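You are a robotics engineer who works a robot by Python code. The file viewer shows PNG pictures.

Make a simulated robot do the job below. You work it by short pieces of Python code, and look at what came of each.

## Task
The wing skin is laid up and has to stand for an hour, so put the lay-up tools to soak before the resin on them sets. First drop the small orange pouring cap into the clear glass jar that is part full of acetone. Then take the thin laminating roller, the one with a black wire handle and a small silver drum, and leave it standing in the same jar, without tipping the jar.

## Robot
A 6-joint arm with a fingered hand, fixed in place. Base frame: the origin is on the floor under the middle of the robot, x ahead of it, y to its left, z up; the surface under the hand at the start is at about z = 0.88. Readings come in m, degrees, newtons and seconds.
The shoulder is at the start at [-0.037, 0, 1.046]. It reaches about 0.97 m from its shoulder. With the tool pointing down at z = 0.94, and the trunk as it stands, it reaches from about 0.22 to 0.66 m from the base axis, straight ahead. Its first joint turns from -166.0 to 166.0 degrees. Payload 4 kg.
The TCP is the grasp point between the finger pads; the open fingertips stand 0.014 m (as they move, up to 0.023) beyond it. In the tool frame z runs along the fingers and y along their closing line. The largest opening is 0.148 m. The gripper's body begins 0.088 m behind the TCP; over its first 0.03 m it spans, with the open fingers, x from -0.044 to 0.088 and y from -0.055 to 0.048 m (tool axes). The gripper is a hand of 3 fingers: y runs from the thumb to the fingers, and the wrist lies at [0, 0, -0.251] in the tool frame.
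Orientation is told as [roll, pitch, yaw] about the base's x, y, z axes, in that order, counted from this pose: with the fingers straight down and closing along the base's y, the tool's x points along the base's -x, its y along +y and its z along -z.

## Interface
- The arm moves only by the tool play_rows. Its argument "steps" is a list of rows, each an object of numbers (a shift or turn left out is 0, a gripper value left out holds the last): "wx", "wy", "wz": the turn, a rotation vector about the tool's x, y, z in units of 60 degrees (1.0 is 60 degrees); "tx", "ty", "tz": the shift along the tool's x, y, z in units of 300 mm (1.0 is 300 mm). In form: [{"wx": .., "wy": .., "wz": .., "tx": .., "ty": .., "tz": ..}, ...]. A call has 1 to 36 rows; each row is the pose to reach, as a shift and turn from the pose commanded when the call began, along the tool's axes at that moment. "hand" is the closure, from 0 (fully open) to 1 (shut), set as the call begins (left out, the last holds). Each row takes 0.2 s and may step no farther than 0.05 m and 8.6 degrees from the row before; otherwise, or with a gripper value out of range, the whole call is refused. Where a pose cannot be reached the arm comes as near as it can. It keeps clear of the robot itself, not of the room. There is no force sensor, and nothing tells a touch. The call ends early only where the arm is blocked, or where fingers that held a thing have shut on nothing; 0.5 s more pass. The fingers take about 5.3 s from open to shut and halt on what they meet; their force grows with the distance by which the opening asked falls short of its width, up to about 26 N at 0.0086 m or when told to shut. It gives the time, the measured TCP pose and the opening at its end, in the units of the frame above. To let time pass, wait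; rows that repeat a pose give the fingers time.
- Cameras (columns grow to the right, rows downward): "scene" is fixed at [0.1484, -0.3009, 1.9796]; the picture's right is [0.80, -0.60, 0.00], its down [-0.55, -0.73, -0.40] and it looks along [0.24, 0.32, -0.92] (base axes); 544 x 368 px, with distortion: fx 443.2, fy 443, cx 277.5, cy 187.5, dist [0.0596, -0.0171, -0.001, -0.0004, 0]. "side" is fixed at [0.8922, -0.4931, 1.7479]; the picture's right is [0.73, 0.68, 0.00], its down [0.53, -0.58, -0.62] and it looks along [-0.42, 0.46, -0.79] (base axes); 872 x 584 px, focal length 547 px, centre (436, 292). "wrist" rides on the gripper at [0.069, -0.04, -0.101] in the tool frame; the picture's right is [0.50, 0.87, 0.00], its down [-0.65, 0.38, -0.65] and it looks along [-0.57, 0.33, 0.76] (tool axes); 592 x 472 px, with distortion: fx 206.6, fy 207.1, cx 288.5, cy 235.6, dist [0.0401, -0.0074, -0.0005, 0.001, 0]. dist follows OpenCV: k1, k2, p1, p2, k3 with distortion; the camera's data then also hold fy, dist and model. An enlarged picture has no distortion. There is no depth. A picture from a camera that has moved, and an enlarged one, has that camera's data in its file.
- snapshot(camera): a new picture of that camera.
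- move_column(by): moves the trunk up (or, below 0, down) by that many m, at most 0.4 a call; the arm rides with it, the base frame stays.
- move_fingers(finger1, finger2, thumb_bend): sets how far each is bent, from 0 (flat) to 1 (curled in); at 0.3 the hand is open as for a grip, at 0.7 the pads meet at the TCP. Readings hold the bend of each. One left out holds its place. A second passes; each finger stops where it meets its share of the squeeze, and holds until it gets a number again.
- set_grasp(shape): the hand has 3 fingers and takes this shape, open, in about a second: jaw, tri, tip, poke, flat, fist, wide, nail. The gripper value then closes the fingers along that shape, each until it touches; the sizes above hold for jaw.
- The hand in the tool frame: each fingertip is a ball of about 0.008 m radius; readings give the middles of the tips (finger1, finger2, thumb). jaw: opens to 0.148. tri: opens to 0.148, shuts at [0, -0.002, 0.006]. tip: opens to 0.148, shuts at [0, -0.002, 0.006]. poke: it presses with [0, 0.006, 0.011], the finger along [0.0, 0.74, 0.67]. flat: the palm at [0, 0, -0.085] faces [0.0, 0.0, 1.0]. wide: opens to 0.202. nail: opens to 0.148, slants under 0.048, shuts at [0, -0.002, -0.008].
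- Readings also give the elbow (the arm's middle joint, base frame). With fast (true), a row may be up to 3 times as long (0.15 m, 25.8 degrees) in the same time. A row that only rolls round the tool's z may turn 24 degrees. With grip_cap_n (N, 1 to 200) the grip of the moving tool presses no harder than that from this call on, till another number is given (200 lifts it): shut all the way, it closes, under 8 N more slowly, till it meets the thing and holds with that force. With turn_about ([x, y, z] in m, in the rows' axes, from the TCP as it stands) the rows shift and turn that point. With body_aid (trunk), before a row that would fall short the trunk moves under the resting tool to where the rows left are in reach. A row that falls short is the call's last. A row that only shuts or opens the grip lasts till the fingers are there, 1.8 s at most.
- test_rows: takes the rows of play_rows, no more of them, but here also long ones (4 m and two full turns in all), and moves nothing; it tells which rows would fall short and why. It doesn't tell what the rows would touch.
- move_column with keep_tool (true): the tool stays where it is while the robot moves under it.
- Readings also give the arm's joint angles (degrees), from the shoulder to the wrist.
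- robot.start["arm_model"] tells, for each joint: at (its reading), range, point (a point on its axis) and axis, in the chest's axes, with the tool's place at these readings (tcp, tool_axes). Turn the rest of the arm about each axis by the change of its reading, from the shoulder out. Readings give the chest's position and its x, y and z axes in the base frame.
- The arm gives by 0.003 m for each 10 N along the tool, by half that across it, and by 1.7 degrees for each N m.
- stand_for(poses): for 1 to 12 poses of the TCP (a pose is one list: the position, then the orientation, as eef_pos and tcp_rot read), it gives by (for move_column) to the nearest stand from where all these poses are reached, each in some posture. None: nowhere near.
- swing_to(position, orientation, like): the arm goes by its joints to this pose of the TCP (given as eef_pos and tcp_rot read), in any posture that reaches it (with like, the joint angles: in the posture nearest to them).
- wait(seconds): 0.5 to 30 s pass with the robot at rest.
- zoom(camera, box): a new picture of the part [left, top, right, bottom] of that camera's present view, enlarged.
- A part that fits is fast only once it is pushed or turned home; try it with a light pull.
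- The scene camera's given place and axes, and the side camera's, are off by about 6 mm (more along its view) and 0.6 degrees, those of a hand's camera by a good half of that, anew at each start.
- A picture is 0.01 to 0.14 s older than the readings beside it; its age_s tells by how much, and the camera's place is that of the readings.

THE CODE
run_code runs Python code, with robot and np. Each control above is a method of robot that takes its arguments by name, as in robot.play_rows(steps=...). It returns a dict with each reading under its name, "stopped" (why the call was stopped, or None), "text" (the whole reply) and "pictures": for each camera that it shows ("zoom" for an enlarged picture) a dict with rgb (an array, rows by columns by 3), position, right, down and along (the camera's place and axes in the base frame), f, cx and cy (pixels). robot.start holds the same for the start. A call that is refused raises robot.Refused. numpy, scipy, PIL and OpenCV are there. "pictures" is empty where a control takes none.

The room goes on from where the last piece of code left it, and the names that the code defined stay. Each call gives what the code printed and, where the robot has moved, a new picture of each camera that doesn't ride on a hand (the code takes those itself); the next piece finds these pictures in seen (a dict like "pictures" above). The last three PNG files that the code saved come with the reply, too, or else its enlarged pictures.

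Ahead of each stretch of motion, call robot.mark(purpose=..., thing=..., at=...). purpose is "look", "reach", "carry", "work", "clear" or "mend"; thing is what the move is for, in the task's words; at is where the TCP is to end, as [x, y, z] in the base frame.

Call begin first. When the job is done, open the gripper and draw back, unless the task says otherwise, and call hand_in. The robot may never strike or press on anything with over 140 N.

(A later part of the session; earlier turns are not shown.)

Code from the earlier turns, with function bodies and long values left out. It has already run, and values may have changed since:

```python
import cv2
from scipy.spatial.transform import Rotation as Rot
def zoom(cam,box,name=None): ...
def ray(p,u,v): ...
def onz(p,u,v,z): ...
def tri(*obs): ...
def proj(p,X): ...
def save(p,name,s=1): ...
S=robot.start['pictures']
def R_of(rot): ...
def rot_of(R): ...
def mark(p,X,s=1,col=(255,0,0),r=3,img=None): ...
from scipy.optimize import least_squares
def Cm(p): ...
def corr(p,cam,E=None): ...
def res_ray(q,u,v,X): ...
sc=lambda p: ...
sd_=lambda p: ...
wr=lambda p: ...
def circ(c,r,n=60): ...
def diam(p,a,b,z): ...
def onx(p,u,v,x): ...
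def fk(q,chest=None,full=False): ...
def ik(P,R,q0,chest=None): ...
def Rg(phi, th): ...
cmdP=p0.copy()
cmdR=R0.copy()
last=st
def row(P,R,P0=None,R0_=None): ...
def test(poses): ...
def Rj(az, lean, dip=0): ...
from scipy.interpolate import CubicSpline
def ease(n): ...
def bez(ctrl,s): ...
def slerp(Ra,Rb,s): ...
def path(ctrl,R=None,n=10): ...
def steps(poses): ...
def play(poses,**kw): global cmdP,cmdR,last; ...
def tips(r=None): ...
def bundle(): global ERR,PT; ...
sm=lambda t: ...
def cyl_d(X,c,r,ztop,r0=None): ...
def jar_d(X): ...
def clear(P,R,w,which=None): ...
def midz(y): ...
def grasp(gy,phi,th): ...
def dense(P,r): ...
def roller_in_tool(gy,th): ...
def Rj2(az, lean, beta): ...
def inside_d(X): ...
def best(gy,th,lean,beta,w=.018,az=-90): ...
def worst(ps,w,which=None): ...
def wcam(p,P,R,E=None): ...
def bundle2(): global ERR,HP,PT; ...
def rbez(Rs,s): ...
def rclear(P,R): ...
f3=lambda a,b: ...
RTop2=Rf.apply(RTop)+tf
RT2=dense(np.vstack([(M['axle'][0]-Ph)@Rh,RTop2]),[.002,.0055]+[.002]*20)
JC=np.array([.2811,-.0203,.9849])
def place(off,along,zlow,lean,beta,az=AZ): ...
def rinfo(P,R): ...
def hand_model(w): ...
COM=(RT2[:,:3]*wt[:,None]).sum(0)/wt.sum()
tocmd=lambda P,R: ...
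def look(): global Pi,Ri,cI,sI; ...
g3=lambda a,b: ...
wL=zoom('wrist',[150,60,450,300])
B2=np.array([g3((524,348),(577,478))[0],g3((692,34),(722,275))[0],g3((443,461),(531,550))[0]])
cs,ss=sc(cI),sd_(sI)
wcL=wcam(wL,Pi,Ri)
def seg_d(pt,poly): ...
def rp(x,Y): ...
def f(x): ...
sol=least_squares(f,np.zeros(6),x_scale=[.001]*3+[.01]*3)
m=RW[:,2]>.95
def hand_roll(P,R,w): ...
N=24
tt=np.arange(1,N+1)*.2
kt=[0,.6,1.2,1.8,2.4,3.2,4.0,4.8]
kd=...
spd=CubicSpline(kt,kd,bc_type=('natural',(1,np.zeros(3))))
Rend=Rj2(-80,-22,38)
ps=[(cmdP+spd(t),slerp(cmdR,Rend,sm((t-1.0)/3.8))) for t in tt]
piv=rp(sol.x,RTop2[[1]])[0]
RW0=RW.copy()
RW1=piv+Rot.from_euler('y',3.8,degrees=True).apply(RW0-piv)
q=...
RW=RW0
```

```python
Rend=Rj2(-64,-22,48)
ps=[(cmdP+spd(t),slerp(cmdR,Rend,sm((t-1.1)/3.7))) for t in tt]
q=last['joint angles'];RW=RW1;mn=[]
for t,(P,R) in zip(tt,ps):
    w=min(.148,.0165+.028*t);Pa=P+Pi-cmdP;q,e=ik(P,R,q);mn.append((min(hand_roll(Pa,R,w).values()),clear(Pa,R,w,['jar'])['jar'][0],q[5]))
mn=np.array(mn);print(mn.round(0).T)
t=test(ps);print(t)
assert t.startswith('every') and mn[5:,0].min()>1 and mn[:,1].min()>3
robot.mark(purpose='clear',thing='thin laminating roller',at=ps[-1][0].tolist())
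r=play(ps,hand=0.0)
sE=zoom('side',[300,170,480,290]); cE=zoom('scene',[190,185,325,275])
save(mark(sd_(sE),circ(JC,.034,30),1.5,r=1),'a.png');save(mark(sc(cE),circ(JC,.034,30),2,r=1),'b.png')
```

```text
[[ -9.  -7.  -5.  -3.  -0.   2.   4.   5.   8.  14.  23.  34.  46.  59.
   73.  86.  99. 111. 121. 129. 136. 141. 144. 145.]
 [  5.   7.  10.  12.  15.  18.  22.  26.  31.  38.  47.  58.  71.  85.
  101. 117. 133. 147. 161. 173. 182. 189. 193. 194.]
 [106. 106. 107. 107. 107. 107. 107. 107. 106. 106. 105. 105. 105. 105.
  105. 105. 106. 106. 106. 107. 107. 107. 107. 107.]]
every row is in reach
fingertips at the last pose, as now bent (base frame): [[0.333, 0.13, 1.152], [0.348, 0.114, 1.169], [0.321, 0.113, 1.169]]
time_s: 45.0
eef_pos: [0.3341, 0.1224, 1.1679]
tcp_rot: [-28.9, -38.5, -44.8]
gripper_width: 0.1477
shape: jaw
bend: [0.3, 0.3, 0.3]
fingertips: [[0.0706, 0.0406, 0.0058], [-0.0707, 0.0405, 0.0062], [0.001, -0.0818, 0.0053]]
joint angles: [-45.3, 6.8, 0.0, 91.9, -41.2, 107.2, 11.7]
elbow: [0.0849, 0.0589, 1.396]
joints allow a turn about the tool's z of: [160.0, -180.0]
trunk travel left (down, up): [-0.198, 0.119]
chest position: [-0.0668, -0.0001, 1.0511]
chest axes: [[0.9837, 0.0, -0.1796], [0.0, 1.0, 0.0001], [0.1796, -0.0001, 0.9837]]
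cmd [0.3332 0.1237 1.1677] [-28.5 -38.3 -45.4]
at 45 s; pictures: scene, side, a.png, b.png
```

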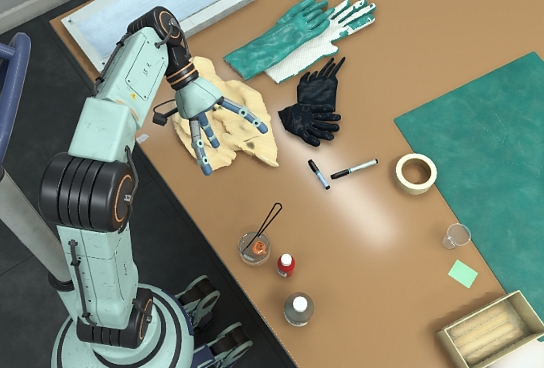

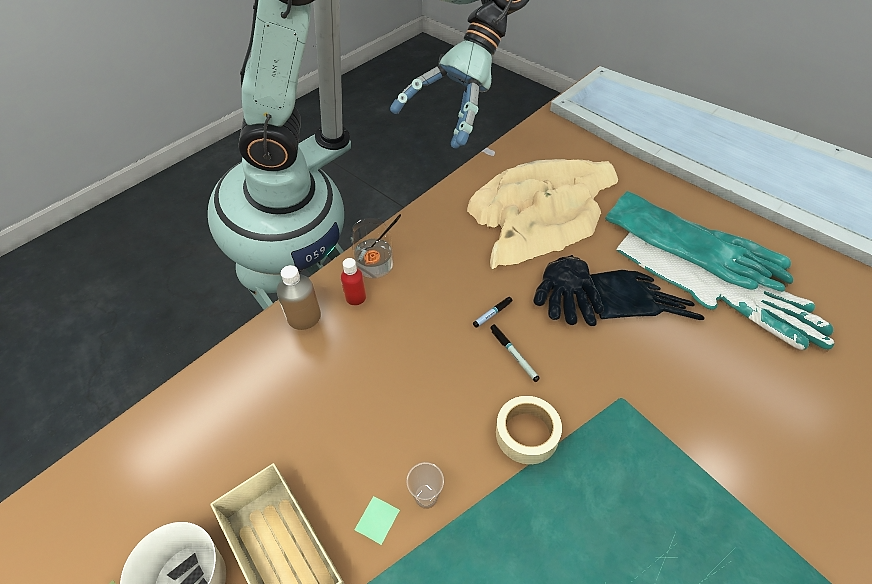

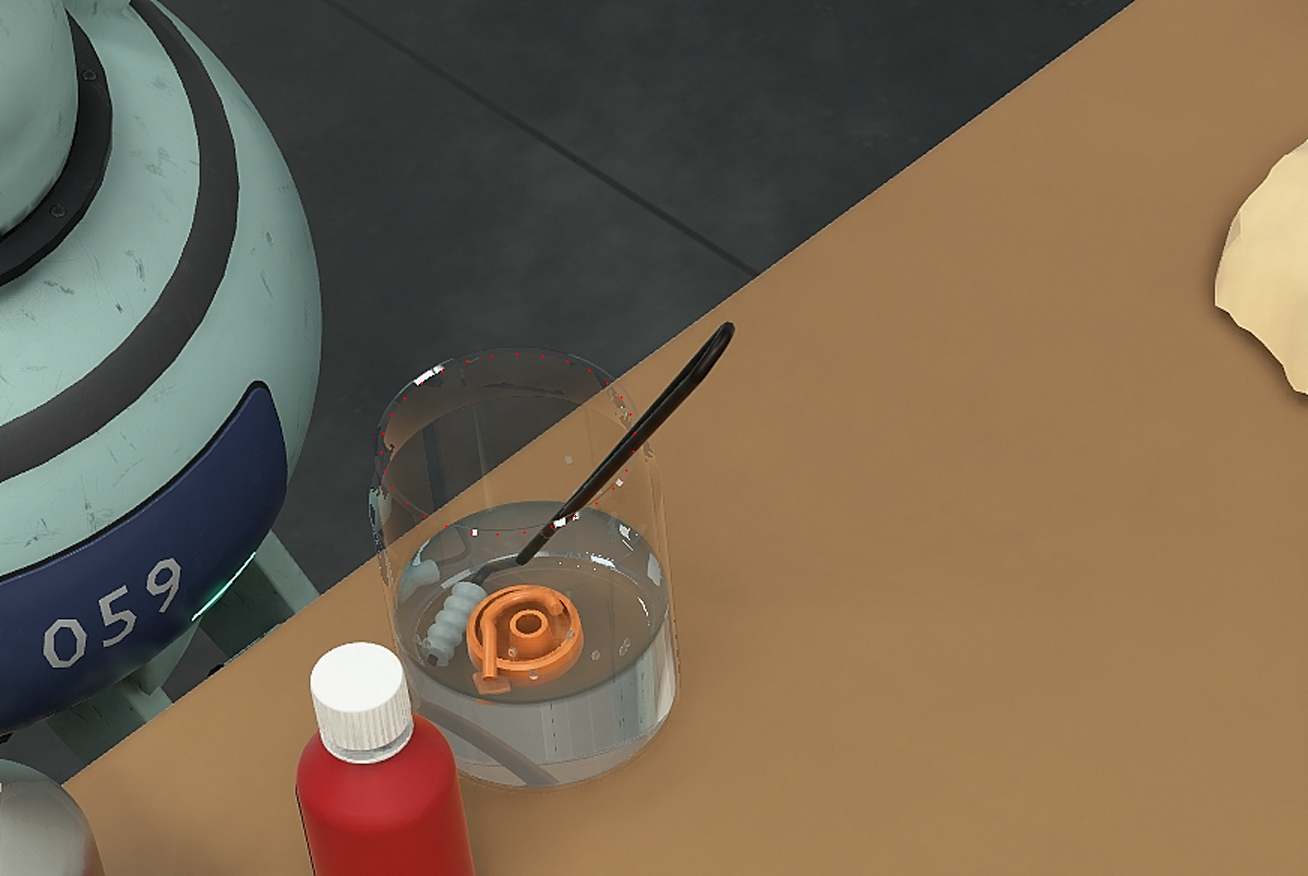

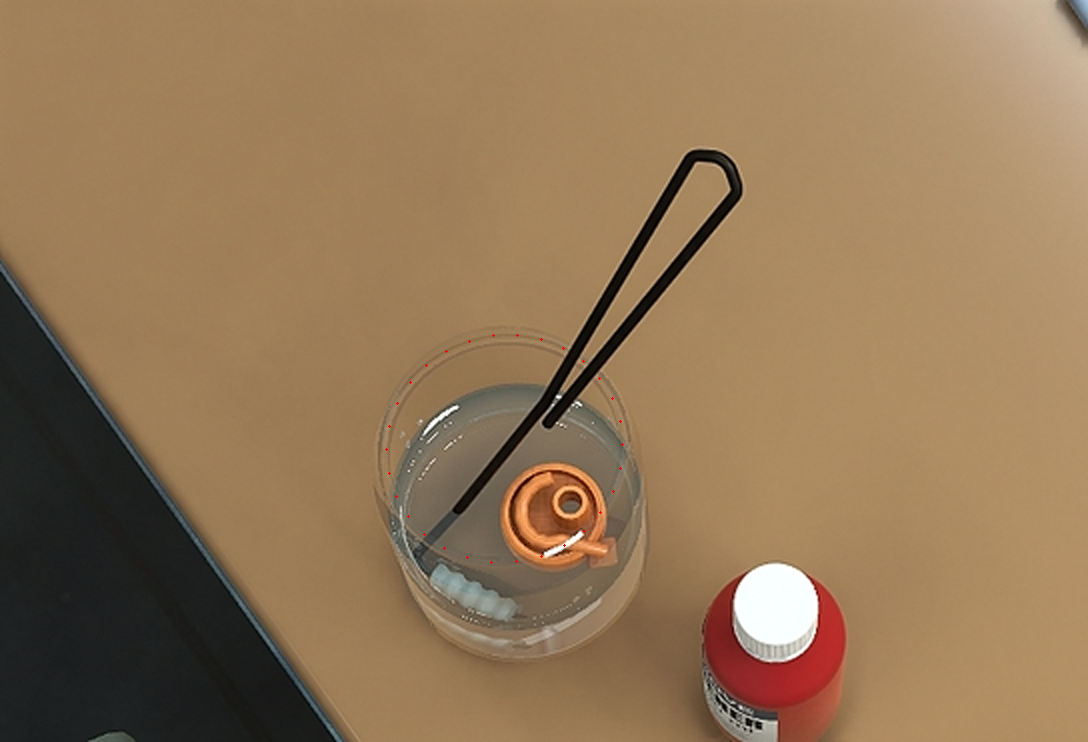

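```python
cE2=zoom('scene',[190,185,325,275])
dark=lambda p:np.argwhere((p['rgb'].max(2)<45)[50:250,220:400]).mean(0)
print(dark(cE),dark(cE2))
h3=lambda a,b:tri((sc(cE),a[0]/2,a[1]/2),(sd_(sE),b[0]/1.5,b[1]/1.5))
a=h3((457,512),(521,561));b=h3((695,157),(729,327));d=b[0]-a[0];print(a,b,np.degrees(np.arccos(d[2]/np.linalg.norm(d))))
n=robot.snapshot(camera='side')['pictures']['side']
df=np.abs(cv2.GaussianBlur(n['rgb'],(3,3),0).astype(int)-cv2.GaussianBlur(S['side']['rgb'],(3,3),0).astype(int)).max(2)
save(np.clip(df*4,0,255),'a.png');save(cE2,'b.png',2)
```

```text
[104.06852668  88.59667156] [104.0601173   88.60312805]
(array([ 0.26591133, -0.00981097,  0.919327  ]), [0.00014202119205685847, 0.0001420211920567697]) (array([ 0.35980779, -0.00878092,  1.06855357]), [3.814142604421219e-05, 3.8141426044234234e-05]) 32.180510557617836
at 45 s; pictures: a.png, b.png
```

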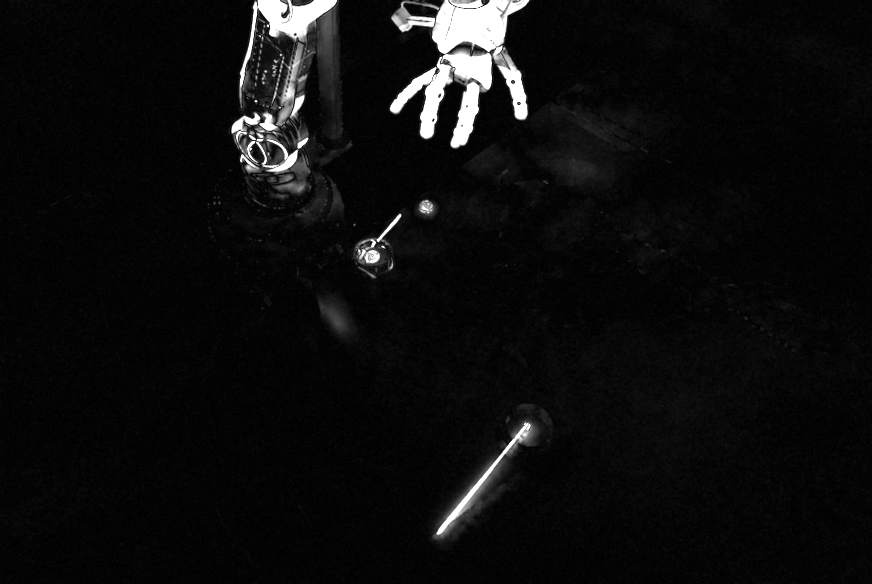

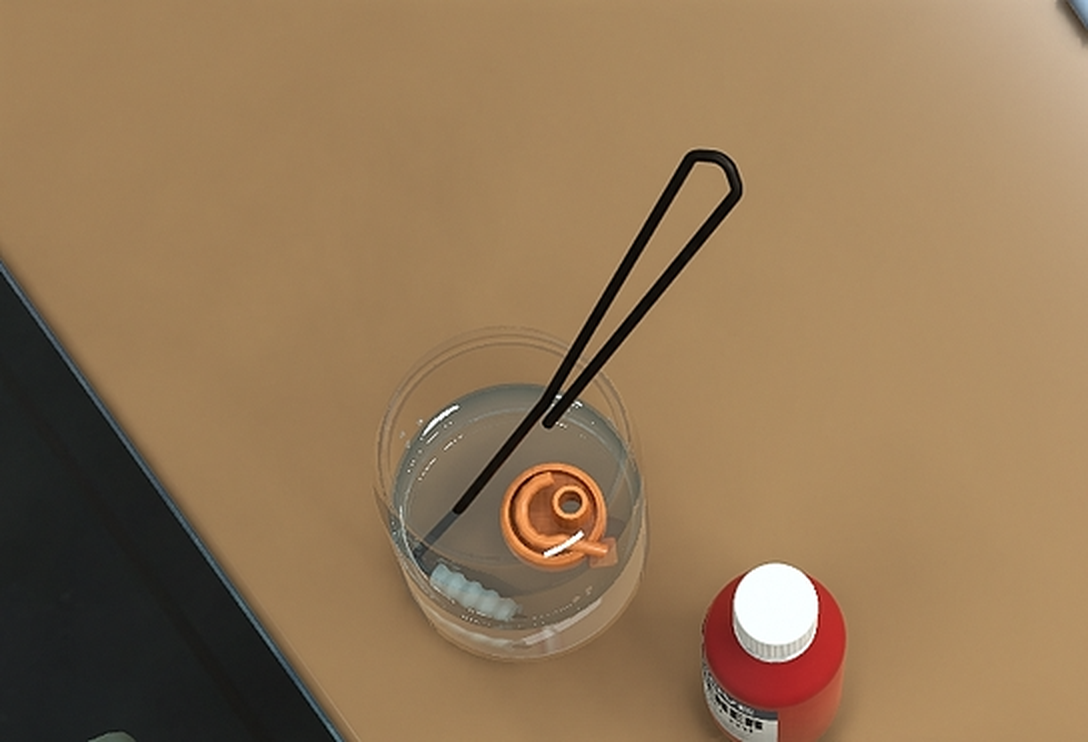

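Request:
hand_in()

```text
Handed in.
```

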